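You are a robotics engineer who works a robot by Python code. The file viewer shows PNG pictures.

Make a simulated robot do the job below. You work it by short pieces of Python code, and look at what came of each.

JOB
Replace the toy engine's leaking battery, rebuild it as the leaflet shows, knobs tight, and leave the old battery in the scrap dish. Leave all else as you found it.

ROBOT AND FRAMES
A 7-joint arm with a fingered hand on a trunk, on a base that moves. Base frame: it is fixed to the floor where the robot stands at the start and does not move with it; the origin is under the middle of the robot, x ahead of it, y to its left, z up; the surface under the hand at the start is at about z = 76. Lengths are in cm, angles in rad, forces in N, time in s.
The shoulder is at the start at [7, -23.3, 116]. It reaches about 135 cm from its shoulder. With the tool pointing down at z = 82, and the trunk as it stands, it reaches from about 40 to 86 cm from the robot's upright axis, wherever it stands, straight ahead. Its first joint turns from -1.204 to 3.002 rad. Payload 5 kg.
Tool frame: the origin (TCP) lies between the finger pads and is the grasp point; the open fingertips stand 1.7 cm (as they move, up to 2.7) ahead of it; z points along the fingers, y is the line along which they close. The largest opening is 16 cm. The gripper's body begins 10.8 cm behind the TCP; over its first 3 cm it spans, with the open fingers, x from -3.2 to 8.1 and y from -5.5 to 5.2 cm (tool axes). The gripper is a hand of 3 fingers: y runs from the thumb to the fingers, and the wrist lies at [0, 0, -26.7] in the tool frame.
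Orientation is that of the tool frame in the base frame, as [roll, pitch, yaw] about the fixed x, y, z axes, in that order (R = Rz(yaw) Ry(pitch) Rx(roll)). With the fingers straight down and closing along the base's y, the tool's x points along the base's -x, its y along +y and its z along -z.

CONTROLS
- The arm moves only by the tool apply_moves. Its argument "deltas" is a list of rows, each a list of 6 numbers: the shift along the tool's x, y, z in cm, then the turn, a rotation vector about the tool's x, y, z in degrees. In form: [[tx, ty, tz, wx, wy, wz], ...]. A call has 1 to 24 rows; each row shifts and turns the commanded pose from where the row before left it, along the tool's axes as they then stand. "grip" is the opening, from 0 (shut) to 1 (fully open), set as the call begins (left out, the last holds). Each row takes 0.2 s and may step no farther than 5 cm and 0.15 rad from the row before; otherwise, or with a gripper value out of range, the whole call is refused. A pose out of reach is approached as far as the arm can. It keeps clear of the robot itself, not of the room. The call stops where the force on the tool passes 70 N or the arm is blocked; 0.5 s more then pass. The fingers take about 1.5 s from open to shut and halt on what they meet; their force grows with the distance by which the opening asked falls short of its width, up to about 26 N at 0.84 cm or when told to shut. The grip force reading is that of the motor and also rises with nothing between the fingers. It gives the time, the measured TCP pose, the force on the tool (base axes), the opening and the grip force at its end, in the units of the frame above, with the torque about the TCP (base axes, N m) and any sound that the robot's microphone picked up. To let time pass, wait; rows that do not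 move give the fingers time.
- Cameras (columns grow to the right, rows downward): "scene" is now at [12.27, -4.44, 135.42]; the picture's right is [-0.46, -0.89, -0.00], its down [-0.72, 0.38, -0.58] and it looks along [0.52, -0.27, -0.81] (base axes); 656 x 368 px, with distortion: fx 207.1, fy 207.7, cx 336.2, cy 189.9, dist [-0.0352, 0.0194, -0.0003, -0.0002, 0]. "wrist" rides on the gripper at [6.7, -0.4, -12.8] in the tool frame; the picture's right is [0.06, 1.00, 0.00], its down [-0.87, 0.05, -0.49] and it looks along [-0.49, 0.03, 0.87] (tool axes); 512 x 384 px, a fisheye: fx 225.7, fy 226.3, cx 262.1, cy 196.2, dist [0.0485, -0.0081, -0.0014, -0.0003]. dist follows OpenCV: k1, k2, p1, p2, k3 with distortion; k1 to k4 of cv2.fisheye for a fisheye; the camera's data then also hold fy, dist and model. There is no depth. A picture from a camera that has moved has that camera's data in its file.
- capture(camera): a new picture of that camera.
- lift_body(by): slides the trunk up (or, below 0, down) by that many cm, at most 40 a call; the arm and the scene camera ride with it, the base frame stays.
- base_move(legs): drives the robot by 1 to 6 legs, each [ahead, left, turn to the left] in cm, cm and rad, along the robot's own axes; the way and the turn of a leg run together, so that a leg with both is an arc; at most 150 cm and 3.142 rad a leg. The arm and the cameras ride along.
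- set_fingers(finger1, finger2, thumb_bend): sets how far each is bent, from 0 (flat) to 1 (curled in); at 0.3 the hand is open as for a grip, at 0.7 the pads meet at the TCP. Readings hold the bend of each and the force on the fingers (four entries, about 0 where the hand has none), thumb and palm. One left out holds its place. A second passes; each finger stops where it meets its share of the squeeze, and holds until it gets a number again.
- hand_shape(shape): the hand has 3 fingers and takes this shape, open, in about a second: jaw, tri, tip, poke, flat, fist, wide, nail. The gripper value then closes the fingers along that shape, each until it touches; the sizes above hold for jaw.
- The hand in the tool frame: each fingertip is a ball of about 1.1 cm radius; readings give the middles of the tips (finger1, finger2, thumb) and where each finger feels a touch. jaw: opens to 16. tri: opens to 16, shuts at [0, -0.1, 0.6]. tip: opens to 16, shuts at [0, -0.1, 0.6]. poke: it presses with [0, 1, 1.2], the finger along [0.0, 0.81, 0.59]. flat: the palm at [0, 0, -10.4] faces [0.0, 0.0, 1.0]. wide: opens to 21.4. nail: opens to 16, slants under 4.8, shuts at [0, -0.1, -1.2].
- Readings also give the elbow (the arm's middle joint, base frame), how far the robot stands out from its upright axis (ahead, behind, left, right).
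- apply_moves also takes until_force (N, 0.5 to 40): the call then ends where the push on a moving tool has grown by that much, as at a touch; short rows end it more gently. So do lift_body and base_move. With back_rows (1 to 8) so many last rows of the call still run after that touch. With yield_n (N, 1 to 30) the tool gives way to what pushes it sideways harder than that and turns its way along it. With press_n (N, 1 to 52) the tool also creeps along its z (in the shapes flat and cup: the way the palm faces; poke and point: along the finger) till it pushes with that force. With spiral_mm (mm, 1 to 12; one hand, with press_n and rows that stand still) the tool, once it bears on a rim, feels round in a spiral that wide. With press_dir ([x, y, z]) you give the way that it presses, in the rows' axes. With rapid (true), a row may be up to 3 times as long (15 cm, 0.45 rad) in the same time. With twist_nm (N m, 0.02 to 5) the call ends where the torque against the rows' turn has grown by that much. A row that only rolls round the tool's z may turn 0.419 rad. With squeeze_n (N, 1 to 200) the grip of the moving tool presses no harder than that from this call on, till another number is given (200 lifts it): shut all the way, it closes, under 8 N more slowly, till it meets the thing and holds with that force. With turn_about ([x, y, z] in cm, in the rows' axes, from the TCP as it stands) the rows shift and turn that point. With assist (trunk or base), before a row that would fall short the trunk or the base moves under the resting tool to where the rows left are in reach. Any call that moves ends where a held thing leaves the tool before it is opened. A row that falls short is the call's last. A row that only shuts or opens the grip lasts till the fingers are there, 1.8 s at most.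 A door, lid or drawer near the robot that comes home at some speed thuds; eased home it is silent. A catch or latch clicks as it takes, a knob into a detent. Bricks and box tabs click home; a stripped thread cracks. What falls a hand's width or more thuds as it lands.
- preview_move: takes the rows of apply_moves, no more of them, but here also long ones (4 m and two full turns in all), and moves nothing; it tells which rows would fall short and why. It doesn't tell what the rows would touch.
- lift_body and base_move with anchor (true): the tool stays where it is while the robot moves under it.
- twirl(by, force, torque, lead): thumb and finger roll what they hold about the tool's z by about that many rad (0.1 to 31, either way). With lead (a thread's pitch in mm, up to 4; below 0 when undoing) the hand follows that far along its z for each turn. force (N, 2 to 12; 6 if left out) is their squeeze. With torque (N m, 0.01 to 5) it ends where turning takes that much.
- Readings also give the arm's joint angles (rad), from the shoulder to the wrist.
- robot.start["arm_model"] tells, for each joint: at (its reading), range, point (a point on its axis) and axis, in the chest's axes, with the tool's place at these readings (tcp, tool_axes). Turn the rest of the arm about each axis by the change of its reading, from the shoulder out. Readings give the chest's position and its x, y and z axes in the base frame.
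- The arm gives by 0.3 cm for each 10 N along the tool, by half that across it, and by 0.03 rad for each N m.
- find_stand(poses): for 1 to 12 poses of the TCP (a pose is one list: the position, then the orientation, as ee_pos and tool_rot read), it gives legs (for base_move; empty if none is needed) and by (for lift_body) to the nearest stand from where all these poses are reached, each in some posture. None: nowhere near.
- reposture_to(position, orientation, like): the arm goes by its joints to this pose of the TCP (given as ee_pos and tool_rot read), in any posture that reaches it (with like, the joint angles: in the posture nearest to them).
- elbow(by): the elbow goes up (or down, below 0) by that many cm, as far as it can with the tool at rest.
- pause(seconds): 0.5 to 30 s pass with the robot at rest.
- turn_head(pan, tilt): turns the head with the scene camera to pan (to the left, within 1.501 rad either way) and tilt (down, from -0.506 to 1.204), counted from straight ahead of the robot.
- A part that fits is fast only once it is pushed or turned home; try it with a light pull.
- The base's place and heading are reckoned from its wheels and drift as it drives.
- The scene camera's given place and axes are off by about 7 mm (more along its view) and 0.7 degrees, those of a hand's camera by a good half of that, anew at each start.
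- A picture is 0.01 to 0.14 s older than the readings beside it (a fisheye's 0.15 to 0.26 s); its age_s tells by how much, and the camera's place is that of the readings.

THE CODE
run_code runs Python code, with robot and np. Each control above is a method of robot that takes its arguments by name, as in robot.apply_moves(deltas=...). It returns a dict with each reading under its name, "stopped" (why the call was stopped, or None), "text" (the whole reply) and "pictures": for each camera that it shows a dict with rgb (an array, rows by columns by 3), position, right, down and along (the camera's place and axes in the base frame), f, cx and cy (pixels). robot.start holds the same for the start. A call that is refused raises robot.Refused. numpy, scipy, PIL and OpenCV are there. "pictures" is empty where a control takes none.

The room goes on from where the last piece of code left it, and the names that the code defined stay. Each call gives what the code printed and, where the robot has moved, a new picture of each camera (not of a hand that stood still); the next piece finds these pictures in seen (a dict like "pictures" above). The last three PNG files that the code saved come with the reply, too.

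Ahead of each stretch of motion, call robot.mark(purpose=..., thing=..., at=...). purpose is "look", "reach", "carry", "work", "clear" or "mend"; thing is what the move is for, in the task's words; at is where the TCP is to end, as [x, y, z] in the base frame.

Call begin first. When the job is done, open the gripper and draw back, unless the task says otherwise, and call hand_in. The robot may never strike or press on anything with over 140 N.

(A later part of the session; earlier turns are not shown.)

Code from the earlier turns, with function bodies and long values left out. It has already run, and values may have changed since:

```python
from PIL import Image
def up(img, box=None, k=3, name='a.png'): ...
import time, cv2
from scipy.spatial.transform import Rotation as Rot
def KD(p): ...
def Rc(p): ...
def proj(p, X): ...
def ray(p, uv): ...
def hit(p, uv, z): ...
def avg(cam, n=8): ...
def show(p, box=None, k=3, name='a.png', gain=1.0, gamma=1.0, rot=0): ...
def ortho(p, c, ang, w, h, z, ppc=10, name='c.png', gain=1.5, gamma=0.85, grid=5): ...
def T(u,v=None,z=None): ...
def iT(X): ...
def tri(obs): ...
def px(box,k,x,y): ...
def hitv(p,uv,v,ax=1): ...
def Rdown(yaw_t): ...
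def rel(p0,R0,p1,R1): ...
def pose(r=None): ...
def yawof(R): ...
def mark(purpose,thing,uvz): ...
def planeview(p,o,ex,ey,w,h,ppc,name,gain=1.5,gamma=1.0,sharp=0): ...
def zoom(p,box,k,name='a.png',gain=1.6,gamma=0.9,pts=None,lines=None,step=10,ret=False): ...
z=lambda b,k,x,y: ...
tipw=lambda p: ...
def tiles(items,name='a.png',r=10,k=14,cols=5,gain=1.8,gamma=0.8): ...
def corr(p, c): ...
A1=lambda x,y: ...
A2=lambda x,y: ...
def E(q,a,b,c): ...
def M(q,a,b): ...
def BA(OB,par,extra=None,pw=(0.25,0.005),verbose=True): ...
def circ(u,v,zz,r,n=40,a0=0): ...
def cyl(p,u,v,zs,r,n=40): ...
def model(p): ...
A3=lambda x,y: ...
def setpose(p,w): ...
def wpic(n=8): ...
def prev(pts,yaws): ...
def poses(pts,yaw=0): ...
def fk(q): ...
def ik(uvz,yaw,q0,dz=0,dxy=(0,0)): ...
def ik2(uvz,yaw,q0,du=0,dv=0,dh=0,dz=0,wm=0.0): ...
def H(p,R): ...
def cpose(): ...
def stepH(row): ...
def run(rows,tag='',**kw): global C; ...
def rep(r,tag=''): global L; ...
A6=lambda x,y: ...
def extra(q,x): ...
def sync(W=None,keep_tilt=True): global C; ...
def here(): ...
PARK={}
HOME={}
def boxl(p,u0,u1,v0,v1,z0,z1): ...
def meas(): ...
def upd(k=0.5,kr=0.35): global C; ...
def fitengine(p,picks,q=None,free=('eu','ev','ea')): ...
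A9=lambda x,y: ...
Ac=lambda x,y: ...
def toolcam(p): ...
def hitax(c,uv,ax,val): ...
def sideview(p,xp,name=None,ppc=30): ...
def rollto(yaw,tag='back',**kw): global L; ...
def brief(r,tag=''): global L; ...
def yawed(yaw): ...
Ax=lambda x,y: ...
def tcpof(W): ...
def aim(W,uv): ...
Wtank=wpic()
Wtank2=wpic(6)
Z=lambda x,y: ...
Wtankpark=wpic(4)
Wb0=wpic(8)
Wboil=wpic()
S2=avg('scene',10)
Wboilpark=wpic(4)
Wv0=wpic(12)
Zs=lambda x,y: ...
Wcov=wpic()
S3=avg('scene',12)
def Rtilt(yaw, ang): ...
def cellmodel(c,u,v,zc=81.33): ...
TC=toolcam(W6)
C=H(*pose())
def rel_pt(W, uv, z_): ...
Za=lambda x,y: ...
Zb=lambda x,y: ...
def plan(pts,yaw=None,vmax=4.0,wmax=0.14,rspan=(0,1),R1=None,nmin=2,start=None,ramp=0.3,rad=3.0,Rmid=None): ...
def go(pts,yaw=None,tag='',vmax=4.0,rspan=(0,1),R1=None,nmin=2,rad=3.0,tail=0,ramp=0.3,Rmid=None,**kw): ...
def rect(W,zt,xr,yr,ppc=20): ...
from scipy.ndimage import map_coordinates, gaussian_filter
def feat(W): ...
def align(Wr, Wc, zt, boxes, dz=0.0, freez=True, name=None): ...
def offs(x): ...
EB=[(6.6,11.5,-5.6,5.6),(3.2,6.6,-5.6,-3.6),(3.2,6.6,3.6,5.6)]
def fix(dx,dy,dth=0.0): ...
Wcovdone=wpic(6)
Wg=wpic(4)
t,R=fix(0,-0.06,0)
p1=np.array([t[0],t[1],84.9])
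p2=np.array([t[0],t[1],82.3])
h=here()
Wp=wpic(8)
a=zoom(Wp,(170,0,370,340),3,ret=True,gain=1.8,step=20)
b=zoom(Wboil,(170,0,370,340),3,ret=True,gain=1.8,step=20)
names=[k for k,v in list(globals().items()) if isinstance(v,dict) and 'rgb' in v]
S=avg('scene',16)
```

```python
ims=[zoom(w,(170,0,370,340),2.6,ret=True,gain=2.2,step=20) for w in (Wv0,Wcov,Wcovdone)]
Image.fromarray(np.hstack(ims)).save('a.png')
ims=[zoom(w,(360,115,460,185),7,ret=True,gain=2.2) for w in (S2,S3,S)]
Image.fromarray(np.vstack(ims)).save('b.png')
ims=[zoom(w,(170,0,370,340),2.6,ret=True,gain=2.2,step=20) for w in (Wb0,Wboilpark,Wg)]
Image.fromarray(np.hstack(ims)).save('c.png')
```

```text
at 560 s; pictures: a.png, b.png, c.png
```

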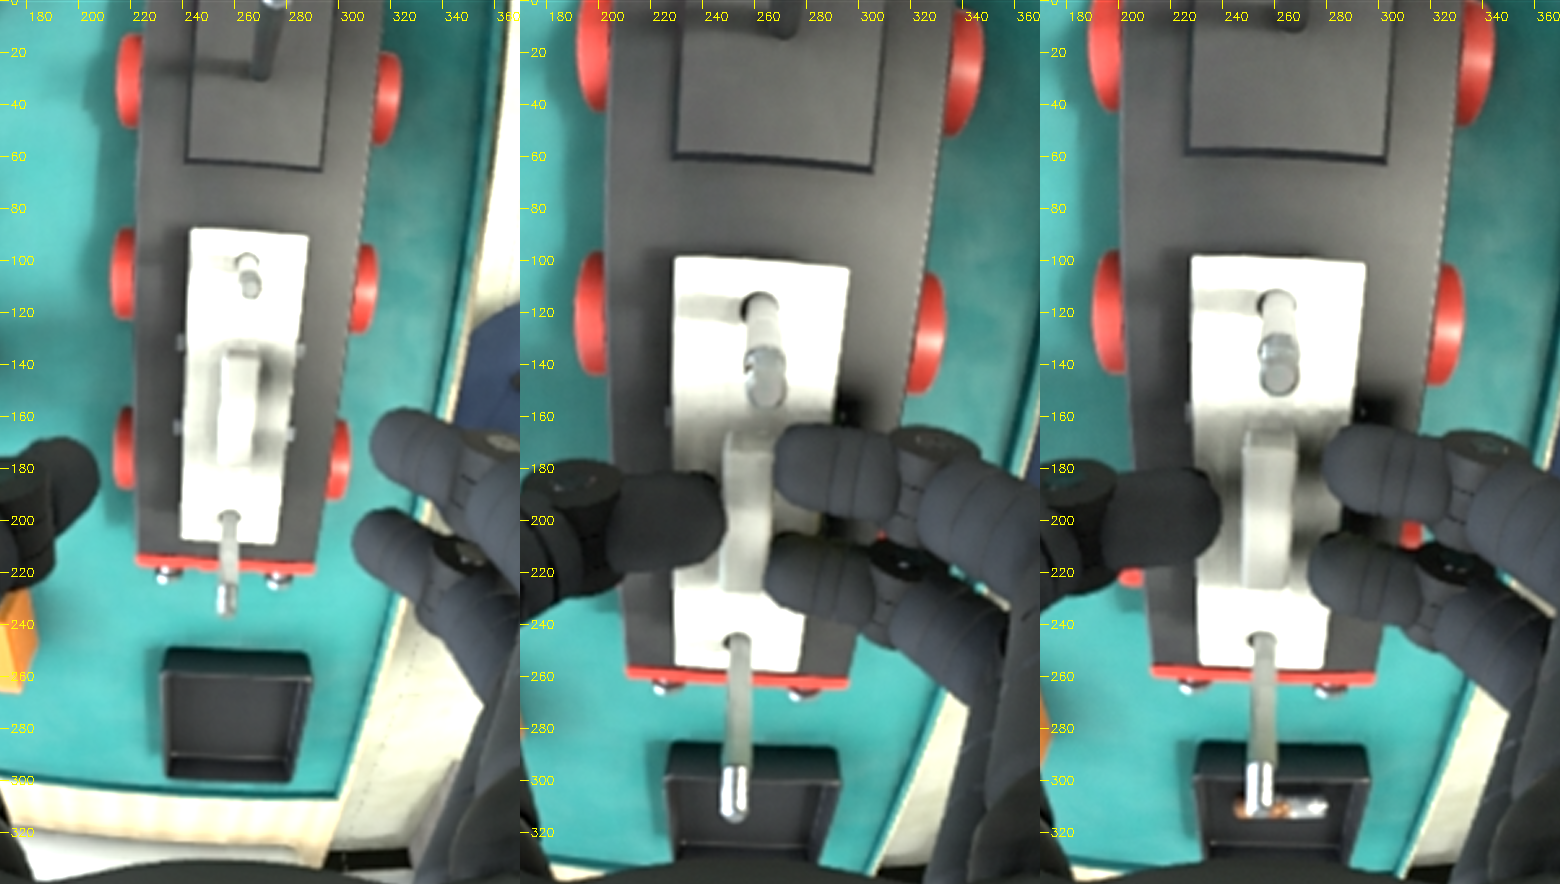

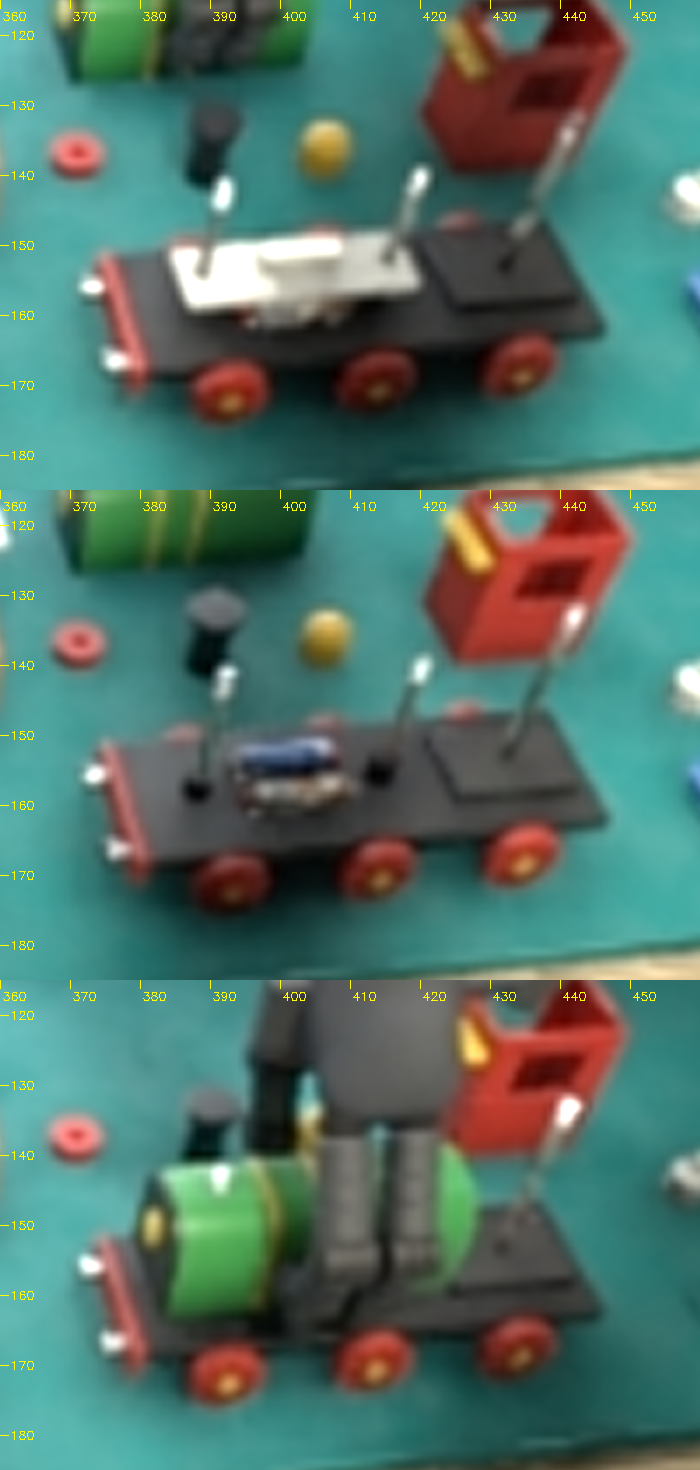

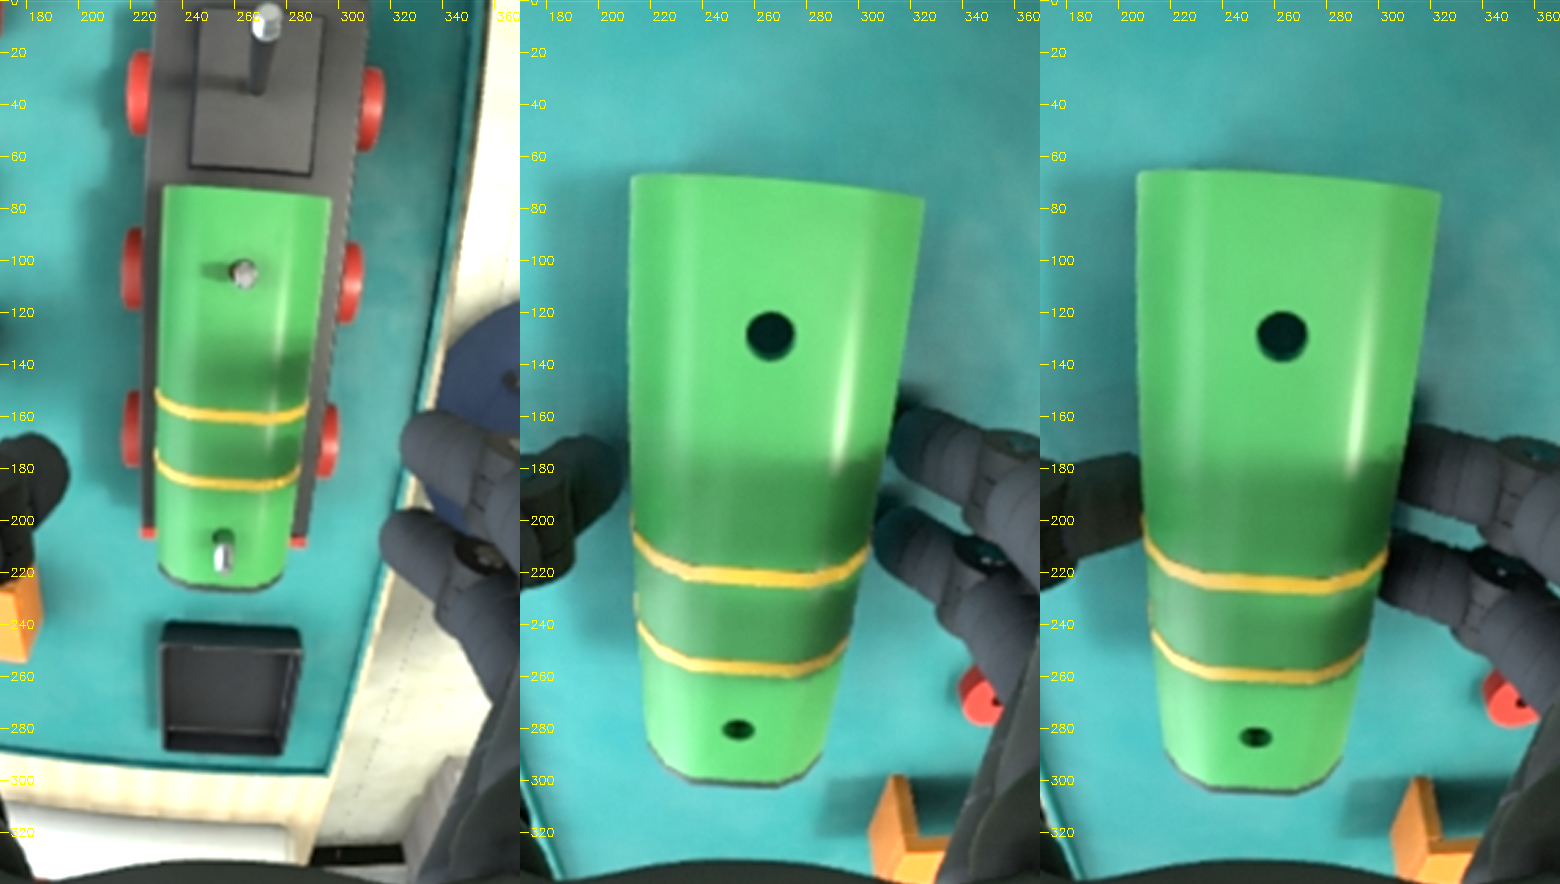

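```python
def gmask(W):
    im=np.asarray(W['rgb'],np.float32); return (im[...,1]-np.maximum(im[...,0],im[...,2]*1.0))/(im.sum(-1)+30)
def edges(W,x0):
    # profile across the boiler along a tool-frame line at x=x0 on plane z=-1.5
    ys=np.arange(-4,4,0.01); P=np.stack([np.full_like(ys,x0),ys,np.full_like(ys,-1.5)],1); m=proj(TC,P)
    g=map_coordinates(gmask(W),[m[:,1],m[:,0]],order=1); 
    d=np.gradient(cv2.GaussianBlur(g.reshape(-1,1),(1,0),sigmaX=0.01,sigmaY=4).ravel())
    l=ys[np.argmax(d*(ys<-2)*(ys>-3.3))]; r_=ys[np.argmin(d*(ys>2)*(ys<3.3))]
    return l,r_
def holec(W,c,r=14):
    g=gmask(W); yy,xx=np.mgrid[0:384,0:512]; im=np.asarray(W['rgb'],np.float32)
    ring=((xx-c[0])**2+(yy-c[1])**2<r*r); m=ring&(im[...,1]<0.72*np.median(im[...,1][((xx-c[0])**2+(yy-c[1])**2<(r+2)**2)&~ring]))|(ring&(g<0.06))
    return np.array([xx[m].mean(),yy[m].mean()])
cp=TC['position']; print(cp)
for nm in ('Wboil','Wboil2','Wboilpark','Wg','Wp'):
    W=globals()[nm]; out=[]
    for x0 in (7.0,6.0,4.0,-3.5,-5.5):
        l,r_=edges(W,x0); al=np.arctan2(l-cp[1],-1.5-cp[2]); ar=np.arctan2(r_-cp[1],-1.5-cp[2]); D=2.7/np.sin((ar-al)/2); am=(al+ar)/2
        out.append((x0,round(cp[1]+D*np.sin(am),2),round(cp[2]+D*np.cos(am),2)))
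    print(nm,out); print('    tips',W['tips'].tolist())
    if nm in('Wboil2','Wboilpark','Wg'): print('   holes',holec(W,(265,129)),holec(W,(254,281),9))
a=zoom(Wp,(240,105,295,160),10,ret=True,gain=1.8); b=zoom(Wboil,(240,105,295,160),10,ret=True,gain=1.8)
Image.fromarray(np.hstack([a,b])).save('a.png')
```

```text
[  7.09  -0.28 -13.18]
Wboil [(7.0, np.float64(-0.06), np.float64(-1.54)), (6.0, np.float64(-0.1), np.float64(-2.64)), (4.0, np.float64(-0.1), np.float64(-2.56)), (-3.5, np.float64(-0.03), np.float64(0.24)), (-5.5, np.float64(-0.11), np.float64(-1.4))]
    tips [[1.41, 3.75, -0.72], [-1.5, 3.72, -0.76], [-0.03, -3.69, -0.62]]
Wboil2 [(7.0, np.float64(-0.01), np.float64(-1.82)), (6.0, np.float64(-0.06), np.float64(-1.62)), (4.0, np.float64(-0.02), np.float64(-1.61)), (-3.5, np.float64(-0.04), np.float64(-0.2)), (-5.5, np.float64(-0.06), np.float64(-1.6))]
    tips [[1.43, 3.71, -0.78], [-1.5, 3.72, -0.76], [0.0, -3.67, -0.78]]
   holes [265.92 130.28] [253.93 280.25]
Wboilpark [(7.0, np.float64(0.01), np.float64(-1.57)), (6.0, np.float64(0.01), np.float64(-1.59)), (4.0, np.float64(-0.02), np.float64(-1.63)), (-3.5, np.float64(-0.01), np.float64(-0.4)), (-5.5, np.float64(-0.07), np.float64(-1.62))]
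    tips [[1.46, 4.59, 0.51], [-1.46, 4.6, 0.52], [-0.07, -4.72, 0.42]]
   holes [266.21 129.16] [253.76 280.57]
Wg [(7.0, np.float64(-0.19), np.float64(-1.96)), (6.0, np.float64(-0.18), np.float64(-1.99)), (4.0, np.float64(-0.18), np.float64(-1.99)), (-3.5, np.float64(-0.23), np.float64(-2.01)), (-5.5, np.float64(-0.15), np.float64(-1.92))]
    tips [[1.52, 3.61, -0.77], [-1.53, 3.63, -0.78], [0.02, -3.91, -0.69]]
   holes [263.06 129.35] [252.87 283.45]
Wp [(7.0, np.float64(-0.01), np.float64(-2.27)), (6.0, np.float64(-0.07), np.float64(-2.48)), (4.0, np.float64(-0.05), np.float64(-2.38)), (-3.5, np.float64(-0.01), np.float64(-1.44)), (-5.5, np.float64(-0.0), np.float64(-1.88))]
    tips [[1.49, 3.75, -0.84], [-1.47, 3.65, -0.8], [-0.01, -3.72, -0.81]]
at 560 s; pictures: a.png
```

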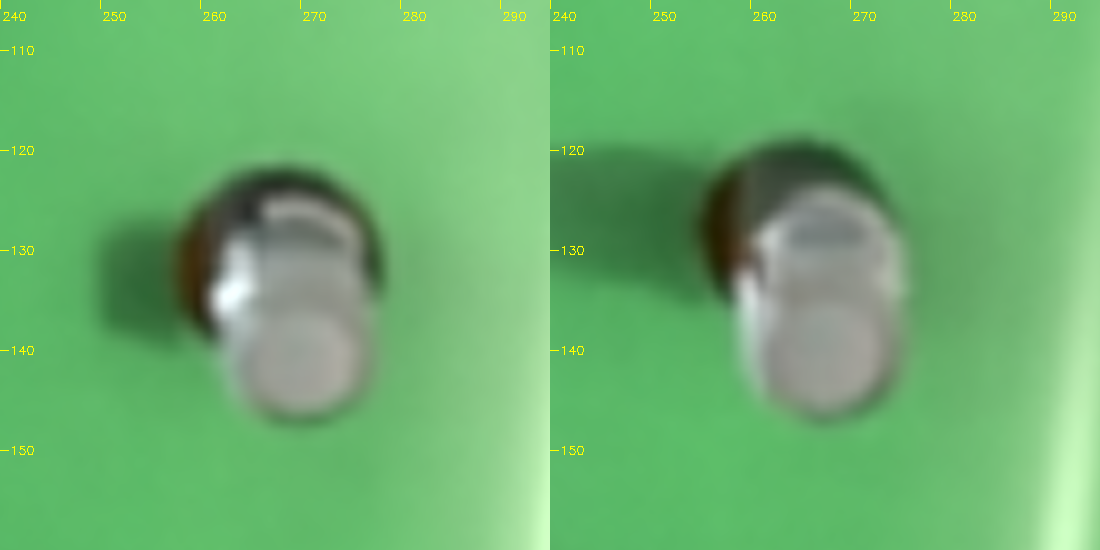

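```python
piv=np.array([0,0,-3.95]); Rl=Rot.from_rotvec([-0.038,0,0]).as_matrix()
sh=piv-Rl@piv; print(sh)
R=C[:3,:3]@Rl; t=offs(sh+np.array([0,0.05,-0.12])); print(t)
mark('work','green boiler upright and down onto the chassis',[t[0],t[1],82.5])
go([t],R1=R,tag='tilt',nmin=3)
r=go([[t[0],t[1],82.2]],tag='boil down',until_force=4,vmax=0.2)
Wp=wpic(8)
x=align(Wboil,Wp,2.3,EB,dz=0,name='eng'); print(tcpof(Wp))
a=zoom(Wp,(170,0,370,340),3,ret=True,gain=1.8,step=20); b=zoom(Wboil,(170,0,370,340),3,ret=True,gain=1.8,step=20)
Image.fromarray(np.hstack([a,b])).save('a.png')
```

```text
[ 0.    0.15 -0.  ]
[ -6.58 -12.86  83.34]
tilt t 561.0 uvz [ -6.62 -13.01  83.18] yaw -0.004 tilt [-0.003, -0.037] F [-0.1  0.2 -1.5] tq [0.01, -0.02, 0.04] gap 5.35 gf 11.8
    finger forces: [5.3, 5.0, 0.1, 0.0, 10.3, 0.0]
    fingertips: [[1.49, 3.75, -0.84], [-1.47, 3.65, -0.8], [-0.01, -3.72, -0.81]]
    touch: [[1.61, 2.89, -0.84], [-1.57, 2.95, -0.81], [0.07, -2.81, -0.68]]
    cmd [ -6.58 -12.86  83.34] yaw -0.003 err [-0.04 -0.14 -0.16] q [-0.403, 2.037, 0.171, 2.29, -1.103, 0.18, -0.314]
boil down t 563.3 uvz [ -6.58 -12.79  82.39] yaw -0.003 tilt [-0.001, -0.04] F [-2.2 -0.4  0. ] tq [-0.05, 0.01, -0.01] gap 5.35 gf 12.2
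    finger forces: [5.2, 5.5, 0.1, 0.0, 10.8, 0.0]
    fingertips: [[1.49, 3.75, -0.84], [-1.47, 3.65, -0.8], [-0.01, -3.72, -0.81]]
    touch: [[1.53, 2.86, -0.75], [-1.48, 2.9, -0.75], [-0.04, -2.85, -0.68]]
    stopped in row 8: the force on the tool changed by as much as was asked; the commanded pose now lies on the row's line, as far along as the tool got
    cmd [ -6.58 -12.86  82.39] yaw -0.003 err [-0.    0.07 -0.  ] q [-0.424, 2.035, 0.173, 2.285, -1.091, 0.166, -0.319]
align eng [-0.017, -0.104, -0.56, -0.01] ncc 0.93
[ -6.61 -12.81  82.41]
at 563 s; pictures: scene, wrist, a.png
```

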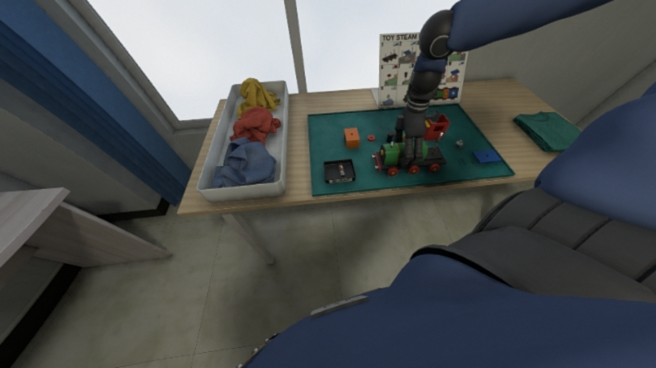

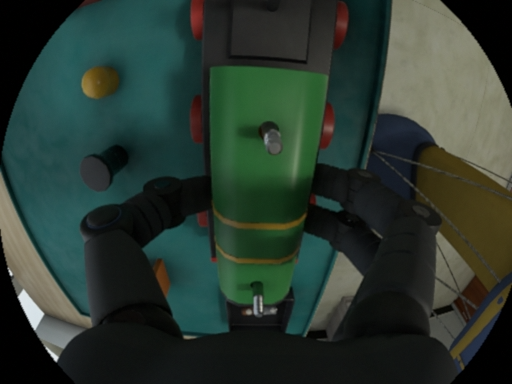

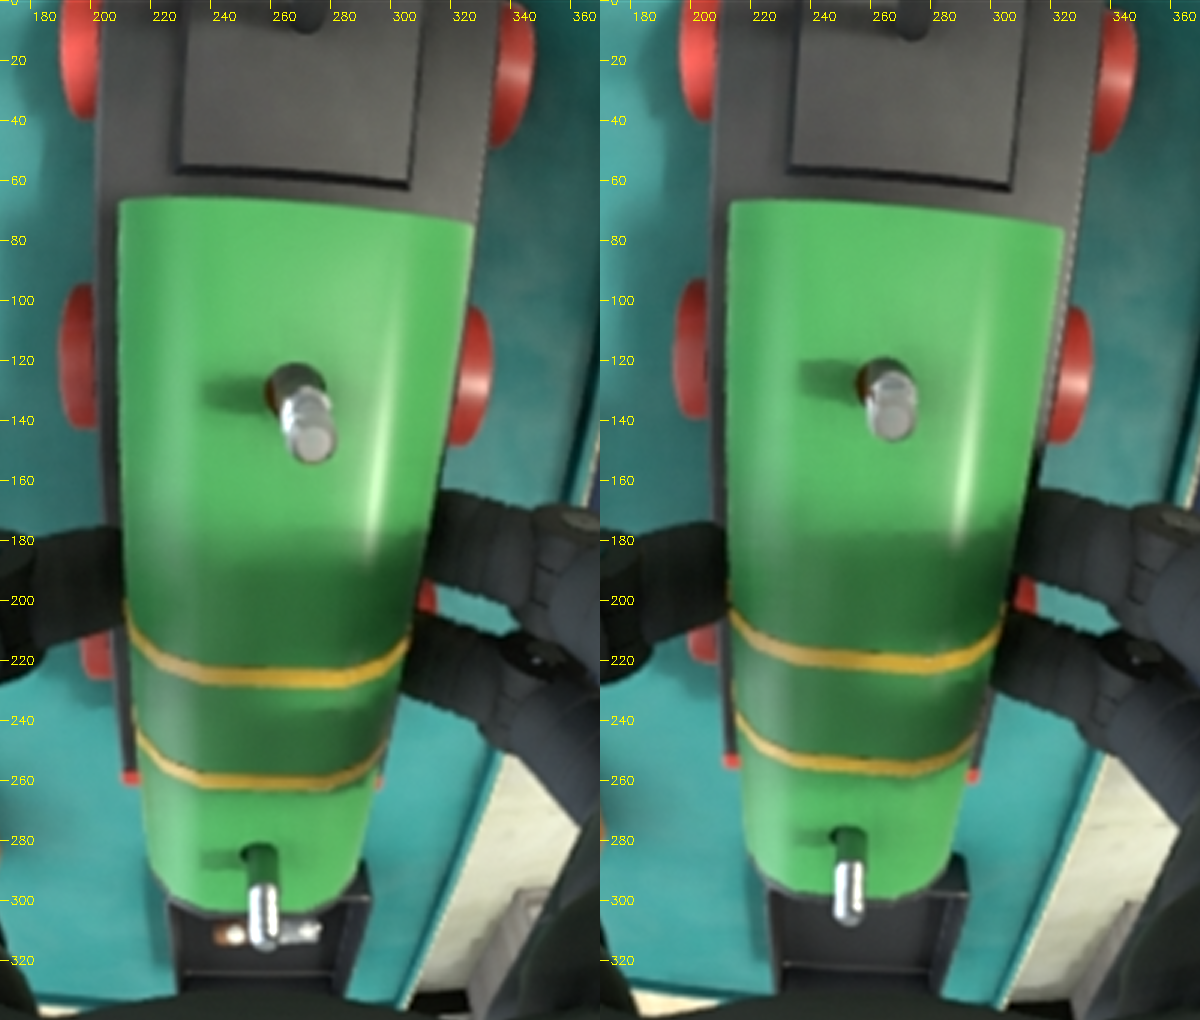

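```python
for nm in ('Wtank','Wtank2','Wtankpark','Wring','Wringpark','Wchimpark','Wdomepark','Wcab','Wroof'):
    print(nm,globals()[nm]['tips'].tolist())
ims=[zoom(w,(130,20,400,340),1.9,ret=True,gain=1.8,step=20) for w in (Wtank,Wtank2,Wtankpark)]
Image.fromarray(np.hstack(ims)).save('a.png')
print(iT(PARK['tank'][:3,3]),iT(HOME['tank'][:3,3]))
```

```text
Wtank [[1.43, 4.64, 0.41], [-1.48, 4.47, 0.42], [-0.02, -4.58, 0.38]]
Wtank2 [[1.49, 4.49, 0.46], [-1.48, 4.47, 0.42], [0.0, -4.73, 0.4]]
Wtankpark [[1.47, 5.4, 0.61], [-1.49, 5.4, 0.56], [-0.01, -5.52, 0.49]]
Wring [[1.51, 2.04, -1.15], [-1.46, 1.89, -1.24], [-0.01, -2.26, -1.33]]
Wringpark [[1.54, 2.6, -1.16], [-1.55, 2.9, -1.2], [-0.08, -2.83, -1.27]]
Wchimpark [[1.45, 3.77, 0.59], [-1.5, 3.06, 0.6], [0.03, -3.27, 0.42]]
Wdomepark [[1.48, 3.06, 0.73], [-1.52, 3.0, 0.66], [0.04, -3.87, 0.46]]
Wcab [[1.52, 3.75, 0.53], [-1.48, 3.81, 0.56], [-0.01, -3.85, 0.49]]
Wroof [[1.49, 3.84, 0.55], [-1.46, 3.85, 0.57], [0.0, -3.87, 0.52]]
[-22.47   2.08  79.95] [ -1.78 -12.96  86.19]
at 563 s; pictures: a.png
```

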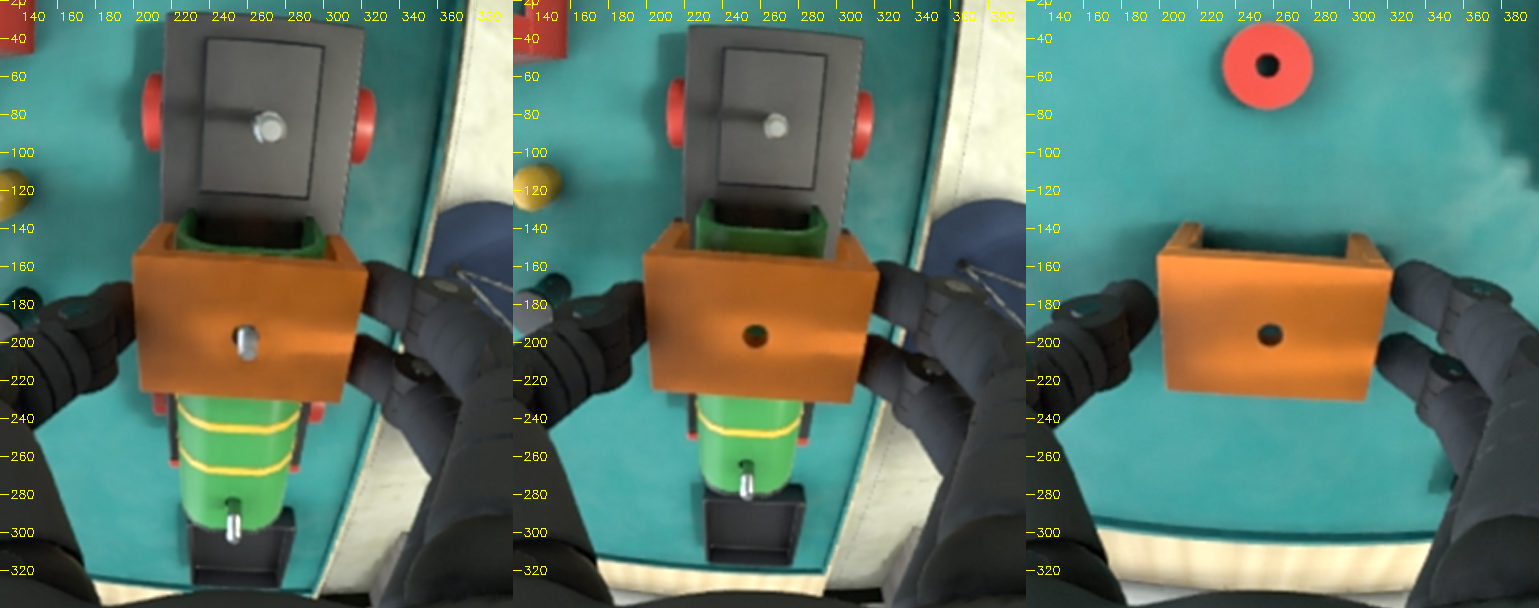

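```python
h=here()
mark('clear','green boiler',[h[0],h[1],91.5])
run([[0]*6]*2,'open',grip=0.45)
Wboildone=wpic(6)
pt=iT(PARK['tank'][:3,3])
mark('reach','orange tank',pt)
go([[h[0],h[1],93.5],[pt[0],pt[1],91],[pt[0],pt[1],83.2]],R1=PARK['tank'][:3,:3],tag='to tank',grip=0.56,rad=3.5,rspan=(0.1,0.8))
Wp=wpic(8)
TANKB=[(-2.9,2.9,-3.9,3.9)]
x=align(Wtankpark,Wp,-0.97,TANKB,dz=3.25,name='tank'); print(tcpof(Wp),tcpof(Wtankpark))
```

```text
open t 564.8 uvz [ -6.54 -12.87  82.37] yaw -0.003 tilt [-0.001, -0.04] F [-0.4 -0.6  0.5] tq [0.01, -0.01, 0.04] gap 7.18 gf 0.1
    mean force: [0.24, 0.56, 0.01]
    finger forces: [0.0, 0.0, 0.0, 0.0, 0.0, 0.0]
    fingertips: [[1.51, 4.72, 0.61], [-1.46, 4.63, 0.61], [-0.04, -4.8, 0.44]]
    cmd [ -6.58 -12.86  82.39] yaw -0.003 err [ 0.04 -0.01 -0.02] q [-0.424, 2.033, 0.171, 2.285, -1.091, 0.166, -0.319]
to tank t 567.8 uvz [-22.52   2.02  83.17] yaw 0.005 tilt [0.005, -0.002] F [-1.   0.8 -0.2] tq [0.0, -0.03, 0.0] gap 8.86 gf 0.1
    finger forces: [0.1, 0.0, 0.0, 0.1, 0.0, 0.0]
    fingertips: [[1.51, 5.5, 0.56], [-1.51, 5.54, 0.58], [-0.05, -5.69, 0.49]]
    cmd [-22.47   2.08  83.2 ] yaw 0.007 err [-0.05 -0.06 -0.03] q [-0.792, 2.4, 0.459, 1.983, -0.895, 0.302, -0.182]
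align tank [0.046, 0.041, 3.829, -0.003] ncc 0.82
[-22.51   2.08  83.17] [-22.43   2.11  79.94]
at 568 s; pictures: scene, wrist
```

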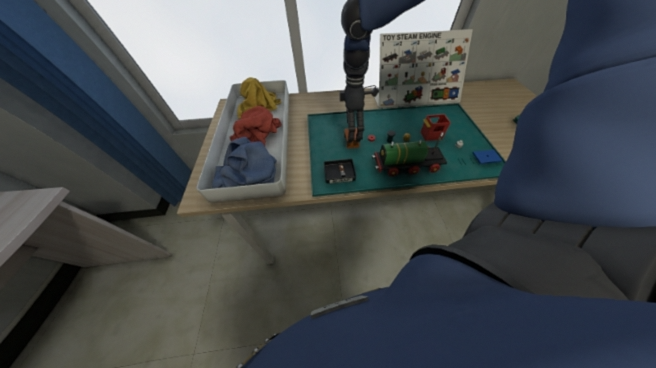

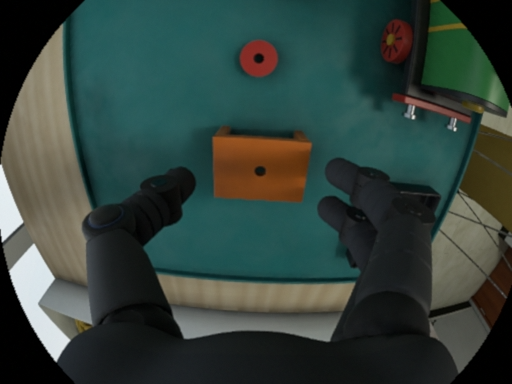

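```python
def darkc(W,c,r,frac=0.55):
    im=np.asarray(W['rgb'],np.float32).max(-1); yy,xx=np.mgrid[0:384,0:512]; d2=(xx-c[0])**2+(yy-c[1])**2
    bg=np.median(im[(d2>=r*r)&(d2<(r+2)**2)]); lo=np.percentile(im[d2<r*r],10)
    w=np.clip((bg*0.85-im)/(bg*0.85-lo*1.2),0,1)*(d2<r*r)
    return np.array([(w*xx).sum(),(w*yy).sum()])/w.sum()
c=darkc(Wp,(260,171),9); x=hitax(TC,c,2,2.28); print(c,x, hitax(TC,darkc(Wtankpark,(257,197),10),2,-0.97))
t=offs([x[0],x[1],0]); t[2]=79.95; print(t)
go([t],tag='down',until_force=5,vmax=1.2)
run([[0]*6],'grip',grip=0,squeeze_n=10)
Wg=wpic(8); c=darkc(Wg,(257,197),10); print(c,hitax(TC,c,2,-0.97))
x=align(Wtank2,Wg,-0.97,[(-2.9,2.9,-3.6,3.6)],dz=0,name='tank in hand')
```

```text
[259.71 170.49] [ 0.44 -0.06  2.28] [ 0.12 -0.08 -0.97]
[-22.03   2.14  79.95]
down t 569.5 uvz [-22.14   2.2   80.09] yaw 0.005 tilt [0.003, -0.002] F [-0.1  0.4  0.4] tq [0.03, -0.01, 0.03] gap 8.86 gf 0.0
    finger forces: [0.0, 0.0, 0.0, 0.2, 0.0, 0.0]
    fingertips: [[1.51, 5.5, 0.56], [-1.51, 5.54, 0.58], [-0.05, -5.69, 0.49]]
    cmd [-22.03   2.14  79.95] yaw 0.007 err [-0.11  0.06  0.14] q [-0.838, 2.398, 0.449, 1.976, -0.866, 0.265, -0.185]
grip t 570.9 uvz [-22.14   2.19  80.09] yaw 0.005 tilt [0.003, -0.002] F [-0.2 -0.2 -1.1] tq [-0.04, 0.0, 0.01] gap 7.03 gf 10.5
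    mean force: [-0.03, 0.05, 0.01]
    finger forces: [4.5, 4.5, 0.1, 0.1, 8.9, 0.1]
    fingertips: [[1.47, 4.52, 0.51], [-1.48, 4.5, 0.54], [0.01, -4.63, 0.43]]
    touch: [[1.56, 3.72, 0.51], [-1.52, 3.67, 0.52], [-0.06, -3.71, 0.35]]
    cmd [-22.03   2.14  79.95] yaw 0.007 err [-0.11  0.05  0.14] q [-0.838, 2.398, 0.449, 1.976, -0.866, 0.264, -0.185]
[257.63 198.3 ] [-0.06 -0.11 -0.97]
align tank in hand [-0.401, 0.033, 0.431, -0.014] ncc 0.85
at 571 s; pictures: scene, wrist
```

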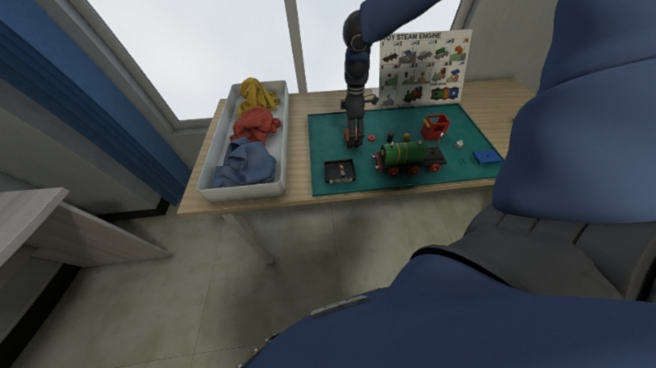

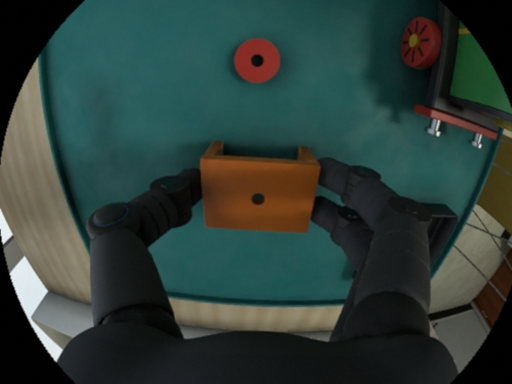

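```python
ims=[zoom(w,(190,135,330,240),5.5,ret=True,gain=2.0,step=10) for w in (Wtank2,Wtankpark,Wg,Wtank)]
Image.fromarray(np.vstack([np.hstack(ims[:2]),np.hstack(ims[2:])])).save('a.png')
```

```text
at 571 s; pictures: a.png
```

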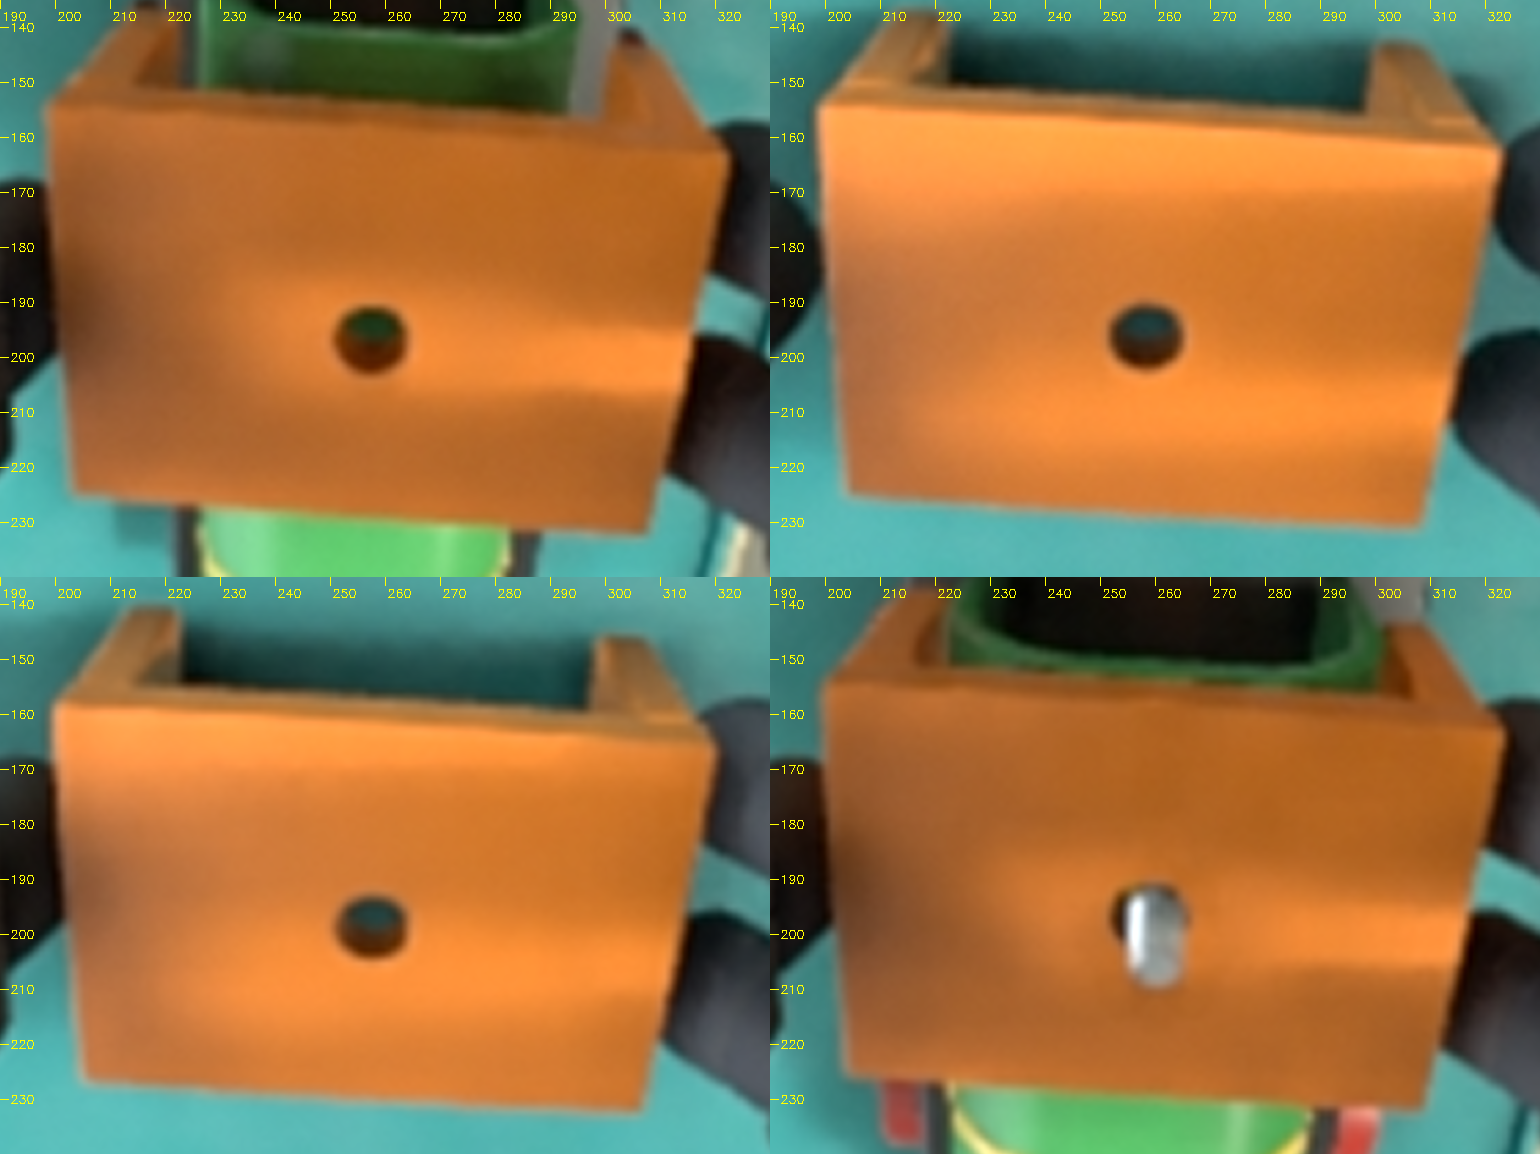

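```python
h=here(); xin=x.copy()
tg=np.array([-1.76+0.39,-12.92+0.03,89.7])
mark('carry','orange tank onto the middle rod',[tg[0],tg[1],86.6])
go([[h[0],h[1],94.5],[tg[0],tg[1],95.5],tg],yaw=0.005-0.012,tag='tank over',rad=[5,2.0],vmax=3.5)
Wp=wpic(10)
xi=align(Wtank2,Wp,-0.97,[(-2.9,2.9,-3.6,3.6)],dz=0.43,name='tank in hand')
ENGT=[(4.5,12,-4.5,4.5,8.25),(-13,-7,-2.6,2.6,2.5)]
xe=align(Wtank2,Wp,8.2,ENGT,dz=0.8,name='eng'); print(tcpof(Wp),tcpof(Wtank2))
ims=[zoom(w,(190,20,330,300),4,ret=True,gain=2.0,step=20) for w in (Wp,Wtank2)]
Image.fromarray(np.hstack(ims)).save('a.png')
```

```text
tank over t 574.8 uvz [ -1.53 -12.82  89.87] yaw -0.004 tilt [0.005, 0.003] F [-0.2 -0.7 -1.1] tq [0.01, 0.05, 0.01] gap 7.0 gf 10.3
    finger forces: [4.6, 4.5, 0.0, 0.0, 9.1, 0.0]
    fingertips: [[1.51, 4.45, 0.39], [-1.49, 4.48, 0.39], [0.07, -4.72, 0.36]]
    touch: [[1.37, 3.6, 0.37], [-1.53, 3.6, 0.41], [0.01, -3.78, 0.38]]
    cmd [ -1.37 -12.89  89.7 ] yaw -0.007 err [-0.16  0.07  0.17] q [-0.082, 2.039, -0.03, 2.292, -1.171, 0.26, -0.415]
align tank in hand [-0.349, -0.009, 0.378, -0.023] ncc 0.93
align eng [-0.206, 0.029, 0.947, -0.005] ncc 0.93
[ -1.53 -12.83  89.84] [ -1.72 -12.84  88.9 ]
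at 575 s; pictures: scene, wrist, a.png
```

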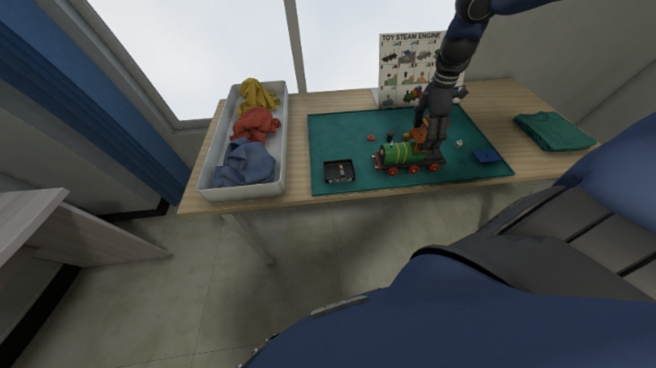

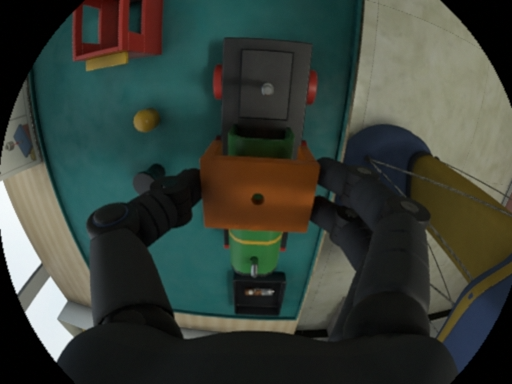

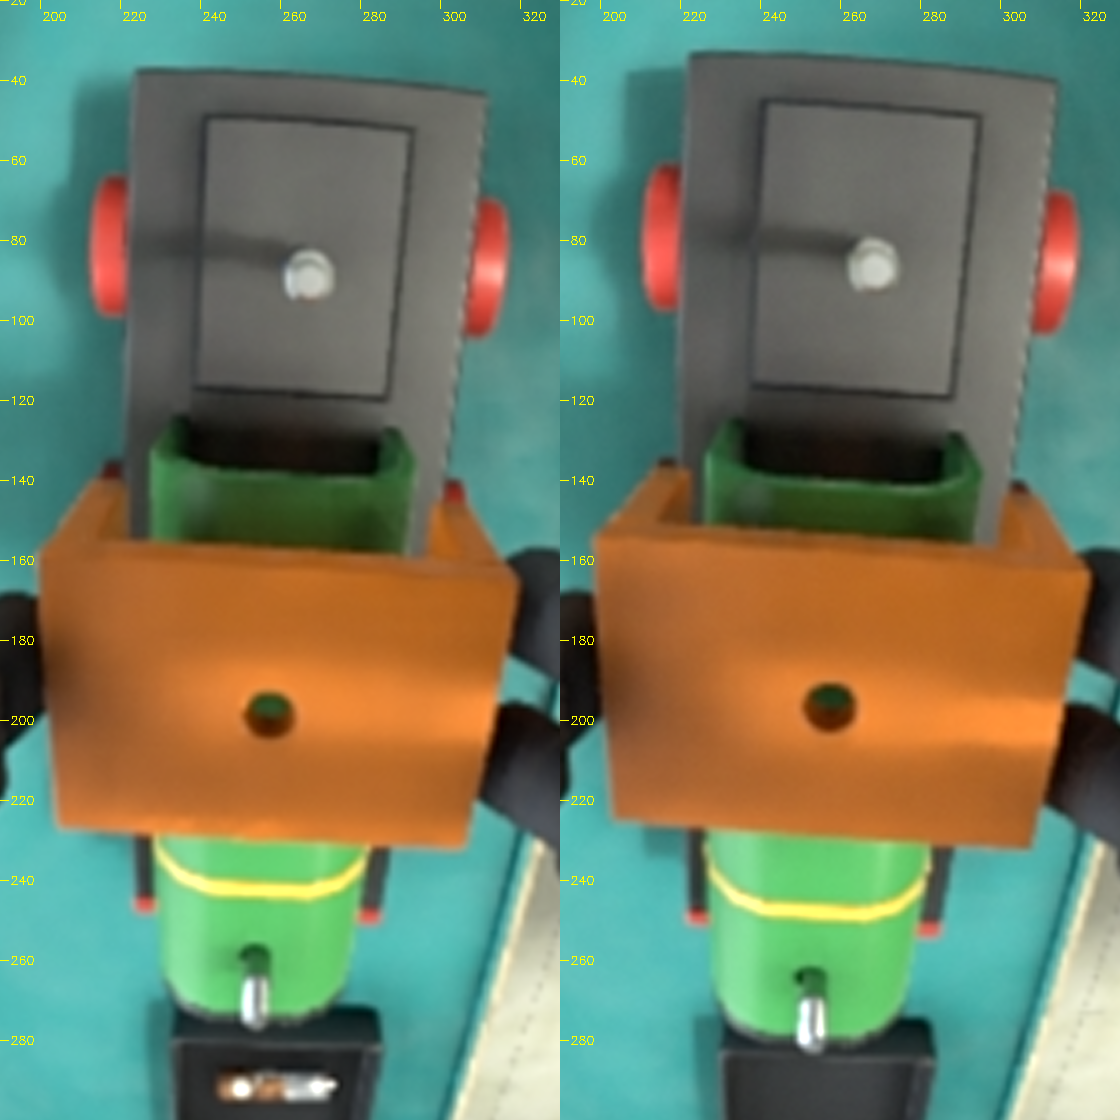

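```python
ENGT0=[(4.5,12,-4.5,4.5,5.55),(-13,-7,-2.6,2.6,-0.2)]
x1=align(Wtank,Wp,5.5,ENGT0,dz=3.6,name='eng vs seated')
x2=align(Wtank,Wp,-0.97,[(-2.9,-1.0,-3.6,3.6),(1.0,2.9,-3.6,3.6)],dz=0.4,name='tank vs seated')
x3=align(Wtank,Wtank2,5.5,ENGT0,dz=2.6,name='eng ref2 vs seated')
x4=align(Wtank,Wtank2,-0.97,[(-2.9,-1.0,-3.6,3.6),(1.0,2.9,-3.6,3.6)],dz=0.0,name='tank ref2 vs seated')
print('rod in seated', hitax(TC,[260.5,205.3],2,86.19-88.5), 'hole', hitax(TC,[258.8,196.8],2,-0.97))
c=darkc(Wp,(257,198.5),10,); print(c,hitax(TC,[257.3,198.7],2,-0.58))
```

```text
align eng vs seated [-0.283, -0.035, 3.54, -0.003] ncc 0.75
align tank vs seated [-0.397, -0.124, 0.462, -0.002] ncc 0.66
align eng ref2 vs seated [-0.082, -0.061, 2.559, 0.001] ncc 0.79
align tank ref2 vs seated [-0.051, -0.069, 0.076, 0.007] ncc 0.73
rod in seated [ 0.28  0.06 -2.31] hole [ 0.06 -0.05 -0.97]
[257.29 199.19] [-0.32 -0.13 -0.58]
at 575 s; pictures: none, as the robot has not moved
```

```python
upd(0.6,0.4)
t,R=fix(0.15,0.07,0.008); t[2]=89.2
go([t],R1=R,tag='adj',until_force=4,nmin=3)
Wp=wpic(10)
xi=align(Wtank2,Wp,-0.97,[(-2.9,2.9,-3.6,3.6)],dz=0.43,name='tank in hand')
xe=align(Wtank2,Wp,8.2,ENGT,dz=0.3,name='eng'); x1=align(Wtank,Wp,5.5,ENGT0,dz=3.0,name='eng vs seated'); print(tcpof(Wp))
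zoom(Wp,(235,175,280,220),14,gain=2.2)
```

```text
adj t 575.6 uvz [ -1.27 -12.94  89.13] yaw -0.014 tilt [0.001, 0.003] F [ 0.5 -0.2 -1.1] tq [0.03, 0.0, 0.01] gap 7.0 gf 10.1
    finger forces: [4.6, 4.7, 0.0, 0.1, 9.0, 0.1]
    fingertips: [[1.51, 4.45, 0.39], [-1.49, 4.48, 0.39], [0.07, -4.72, 0.36]]
    touch: [[1.46, 3.63, 0.39], [-1.49, 3.64, 0.43], [0.01, -3.74, 0.31]]
    cmd [ -1.31 -12.92  89.2 ] yaw -0.014 err [ 0.05 -0.02 -0.07] q [-0.08, 2.03, -0.04, 2.292, -1.171, 0.25, -0.412]
align tank in hand [-0.321, -0.018, 0.333, -0.021] ncc 0.94
align eng [-0.241, -0.085, 0.554, -0.014] ncc 0.94
align eng vs seated [-0.322, -0.146, 3.144, -0.012] ncc 0.78
[ -1.28 -12.91  89.15]
at 576 s; pictures: scene, wrist, a.png
```

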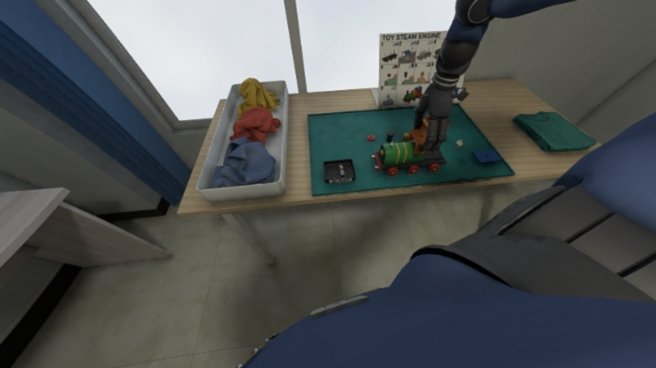

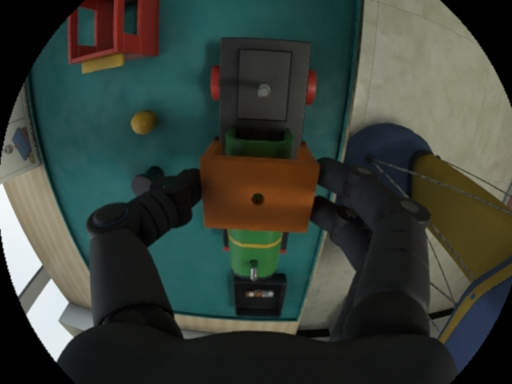

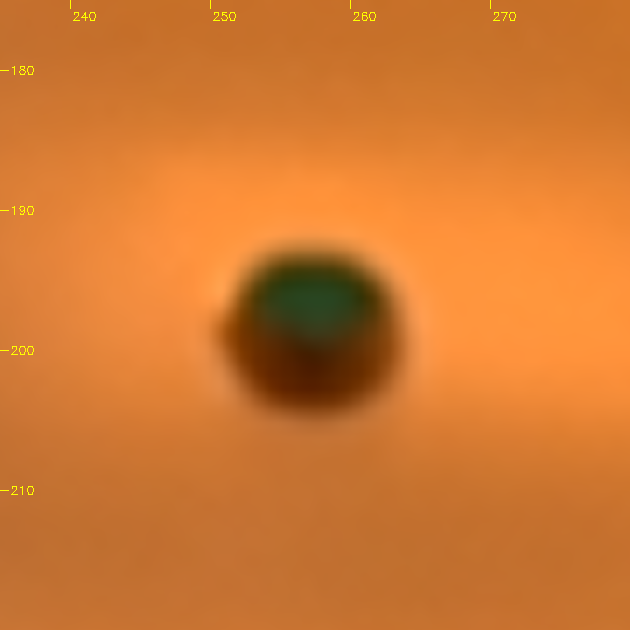

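```python
t,R=fix(0.07,-0.03,0.0)
r=go([[t[0],t[1],88.85],[t[0],t[1],86.0]],R1=R,tag='tank down',until_force=4,vmax=0.4,rad=0.15)
Wp=wpic(8)
xi=align(Wtank,Wp,-0.97,[(-2.9,-1.0,-3.6,3.6),(1.0,2.9,-3.6,3.6)],dz=0.4,name='tank vs seated')
x1=align(Wtank,Wp,5.5,ENGT0,dz=0.4,name='eng vs seated'); print(tcpof(Wp))
ims=[zoom(w,(190,100,330,300),4.5,ret=True,gain=2.0,step=20) for w in (Wp,Wtank)]
Image.fromarray(np.hstack(ims)).save('a.png')
```

```text
tank down t 577.9 uvz [ -1.22 -12.91  87.23] yaw -0.013 tilt [0.001, 0.003] F [-3.4 -0.1 -0.6] tq [-0.02, 0.02, 0.02] gap 6.95 gf 10.8
    finger forces: [5.1, 4.9, 0.1, 0.1, 9.5, 0.0]
    fingertips: [[1.51, 4.45, 0.39], [-1.49, 4.48, 0.39], [-0.07, -4.71, 0.32]]
    touch: [[1.51, 3.61, 0.45], [-1.45, 3.59, 0.39], [0.01, -3.77, 0.3]]
    stopped in row 9: the force on the tool changed by as much as was asked; the commanded pose now lies on the row's line, as far along as the tool got
    cmd [ -1.24 -12.89  87.23] yaw -0.014 err [ 0.03 -0.02 -0.  ] q [-0.11, 2.011, -0.049, 2.29, -1.159, 0.213, -0.417]
align tank vs seated [-0.446, -0.05, 0.454, -0.02] ncc 0.84
align eng vs seated [-0.54, -0.073, 0.949, -0.011] ncc 0.82
[ -1.24 -12.9   87.22]
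at 578 s; pictures: scene, wrist, a.png
```

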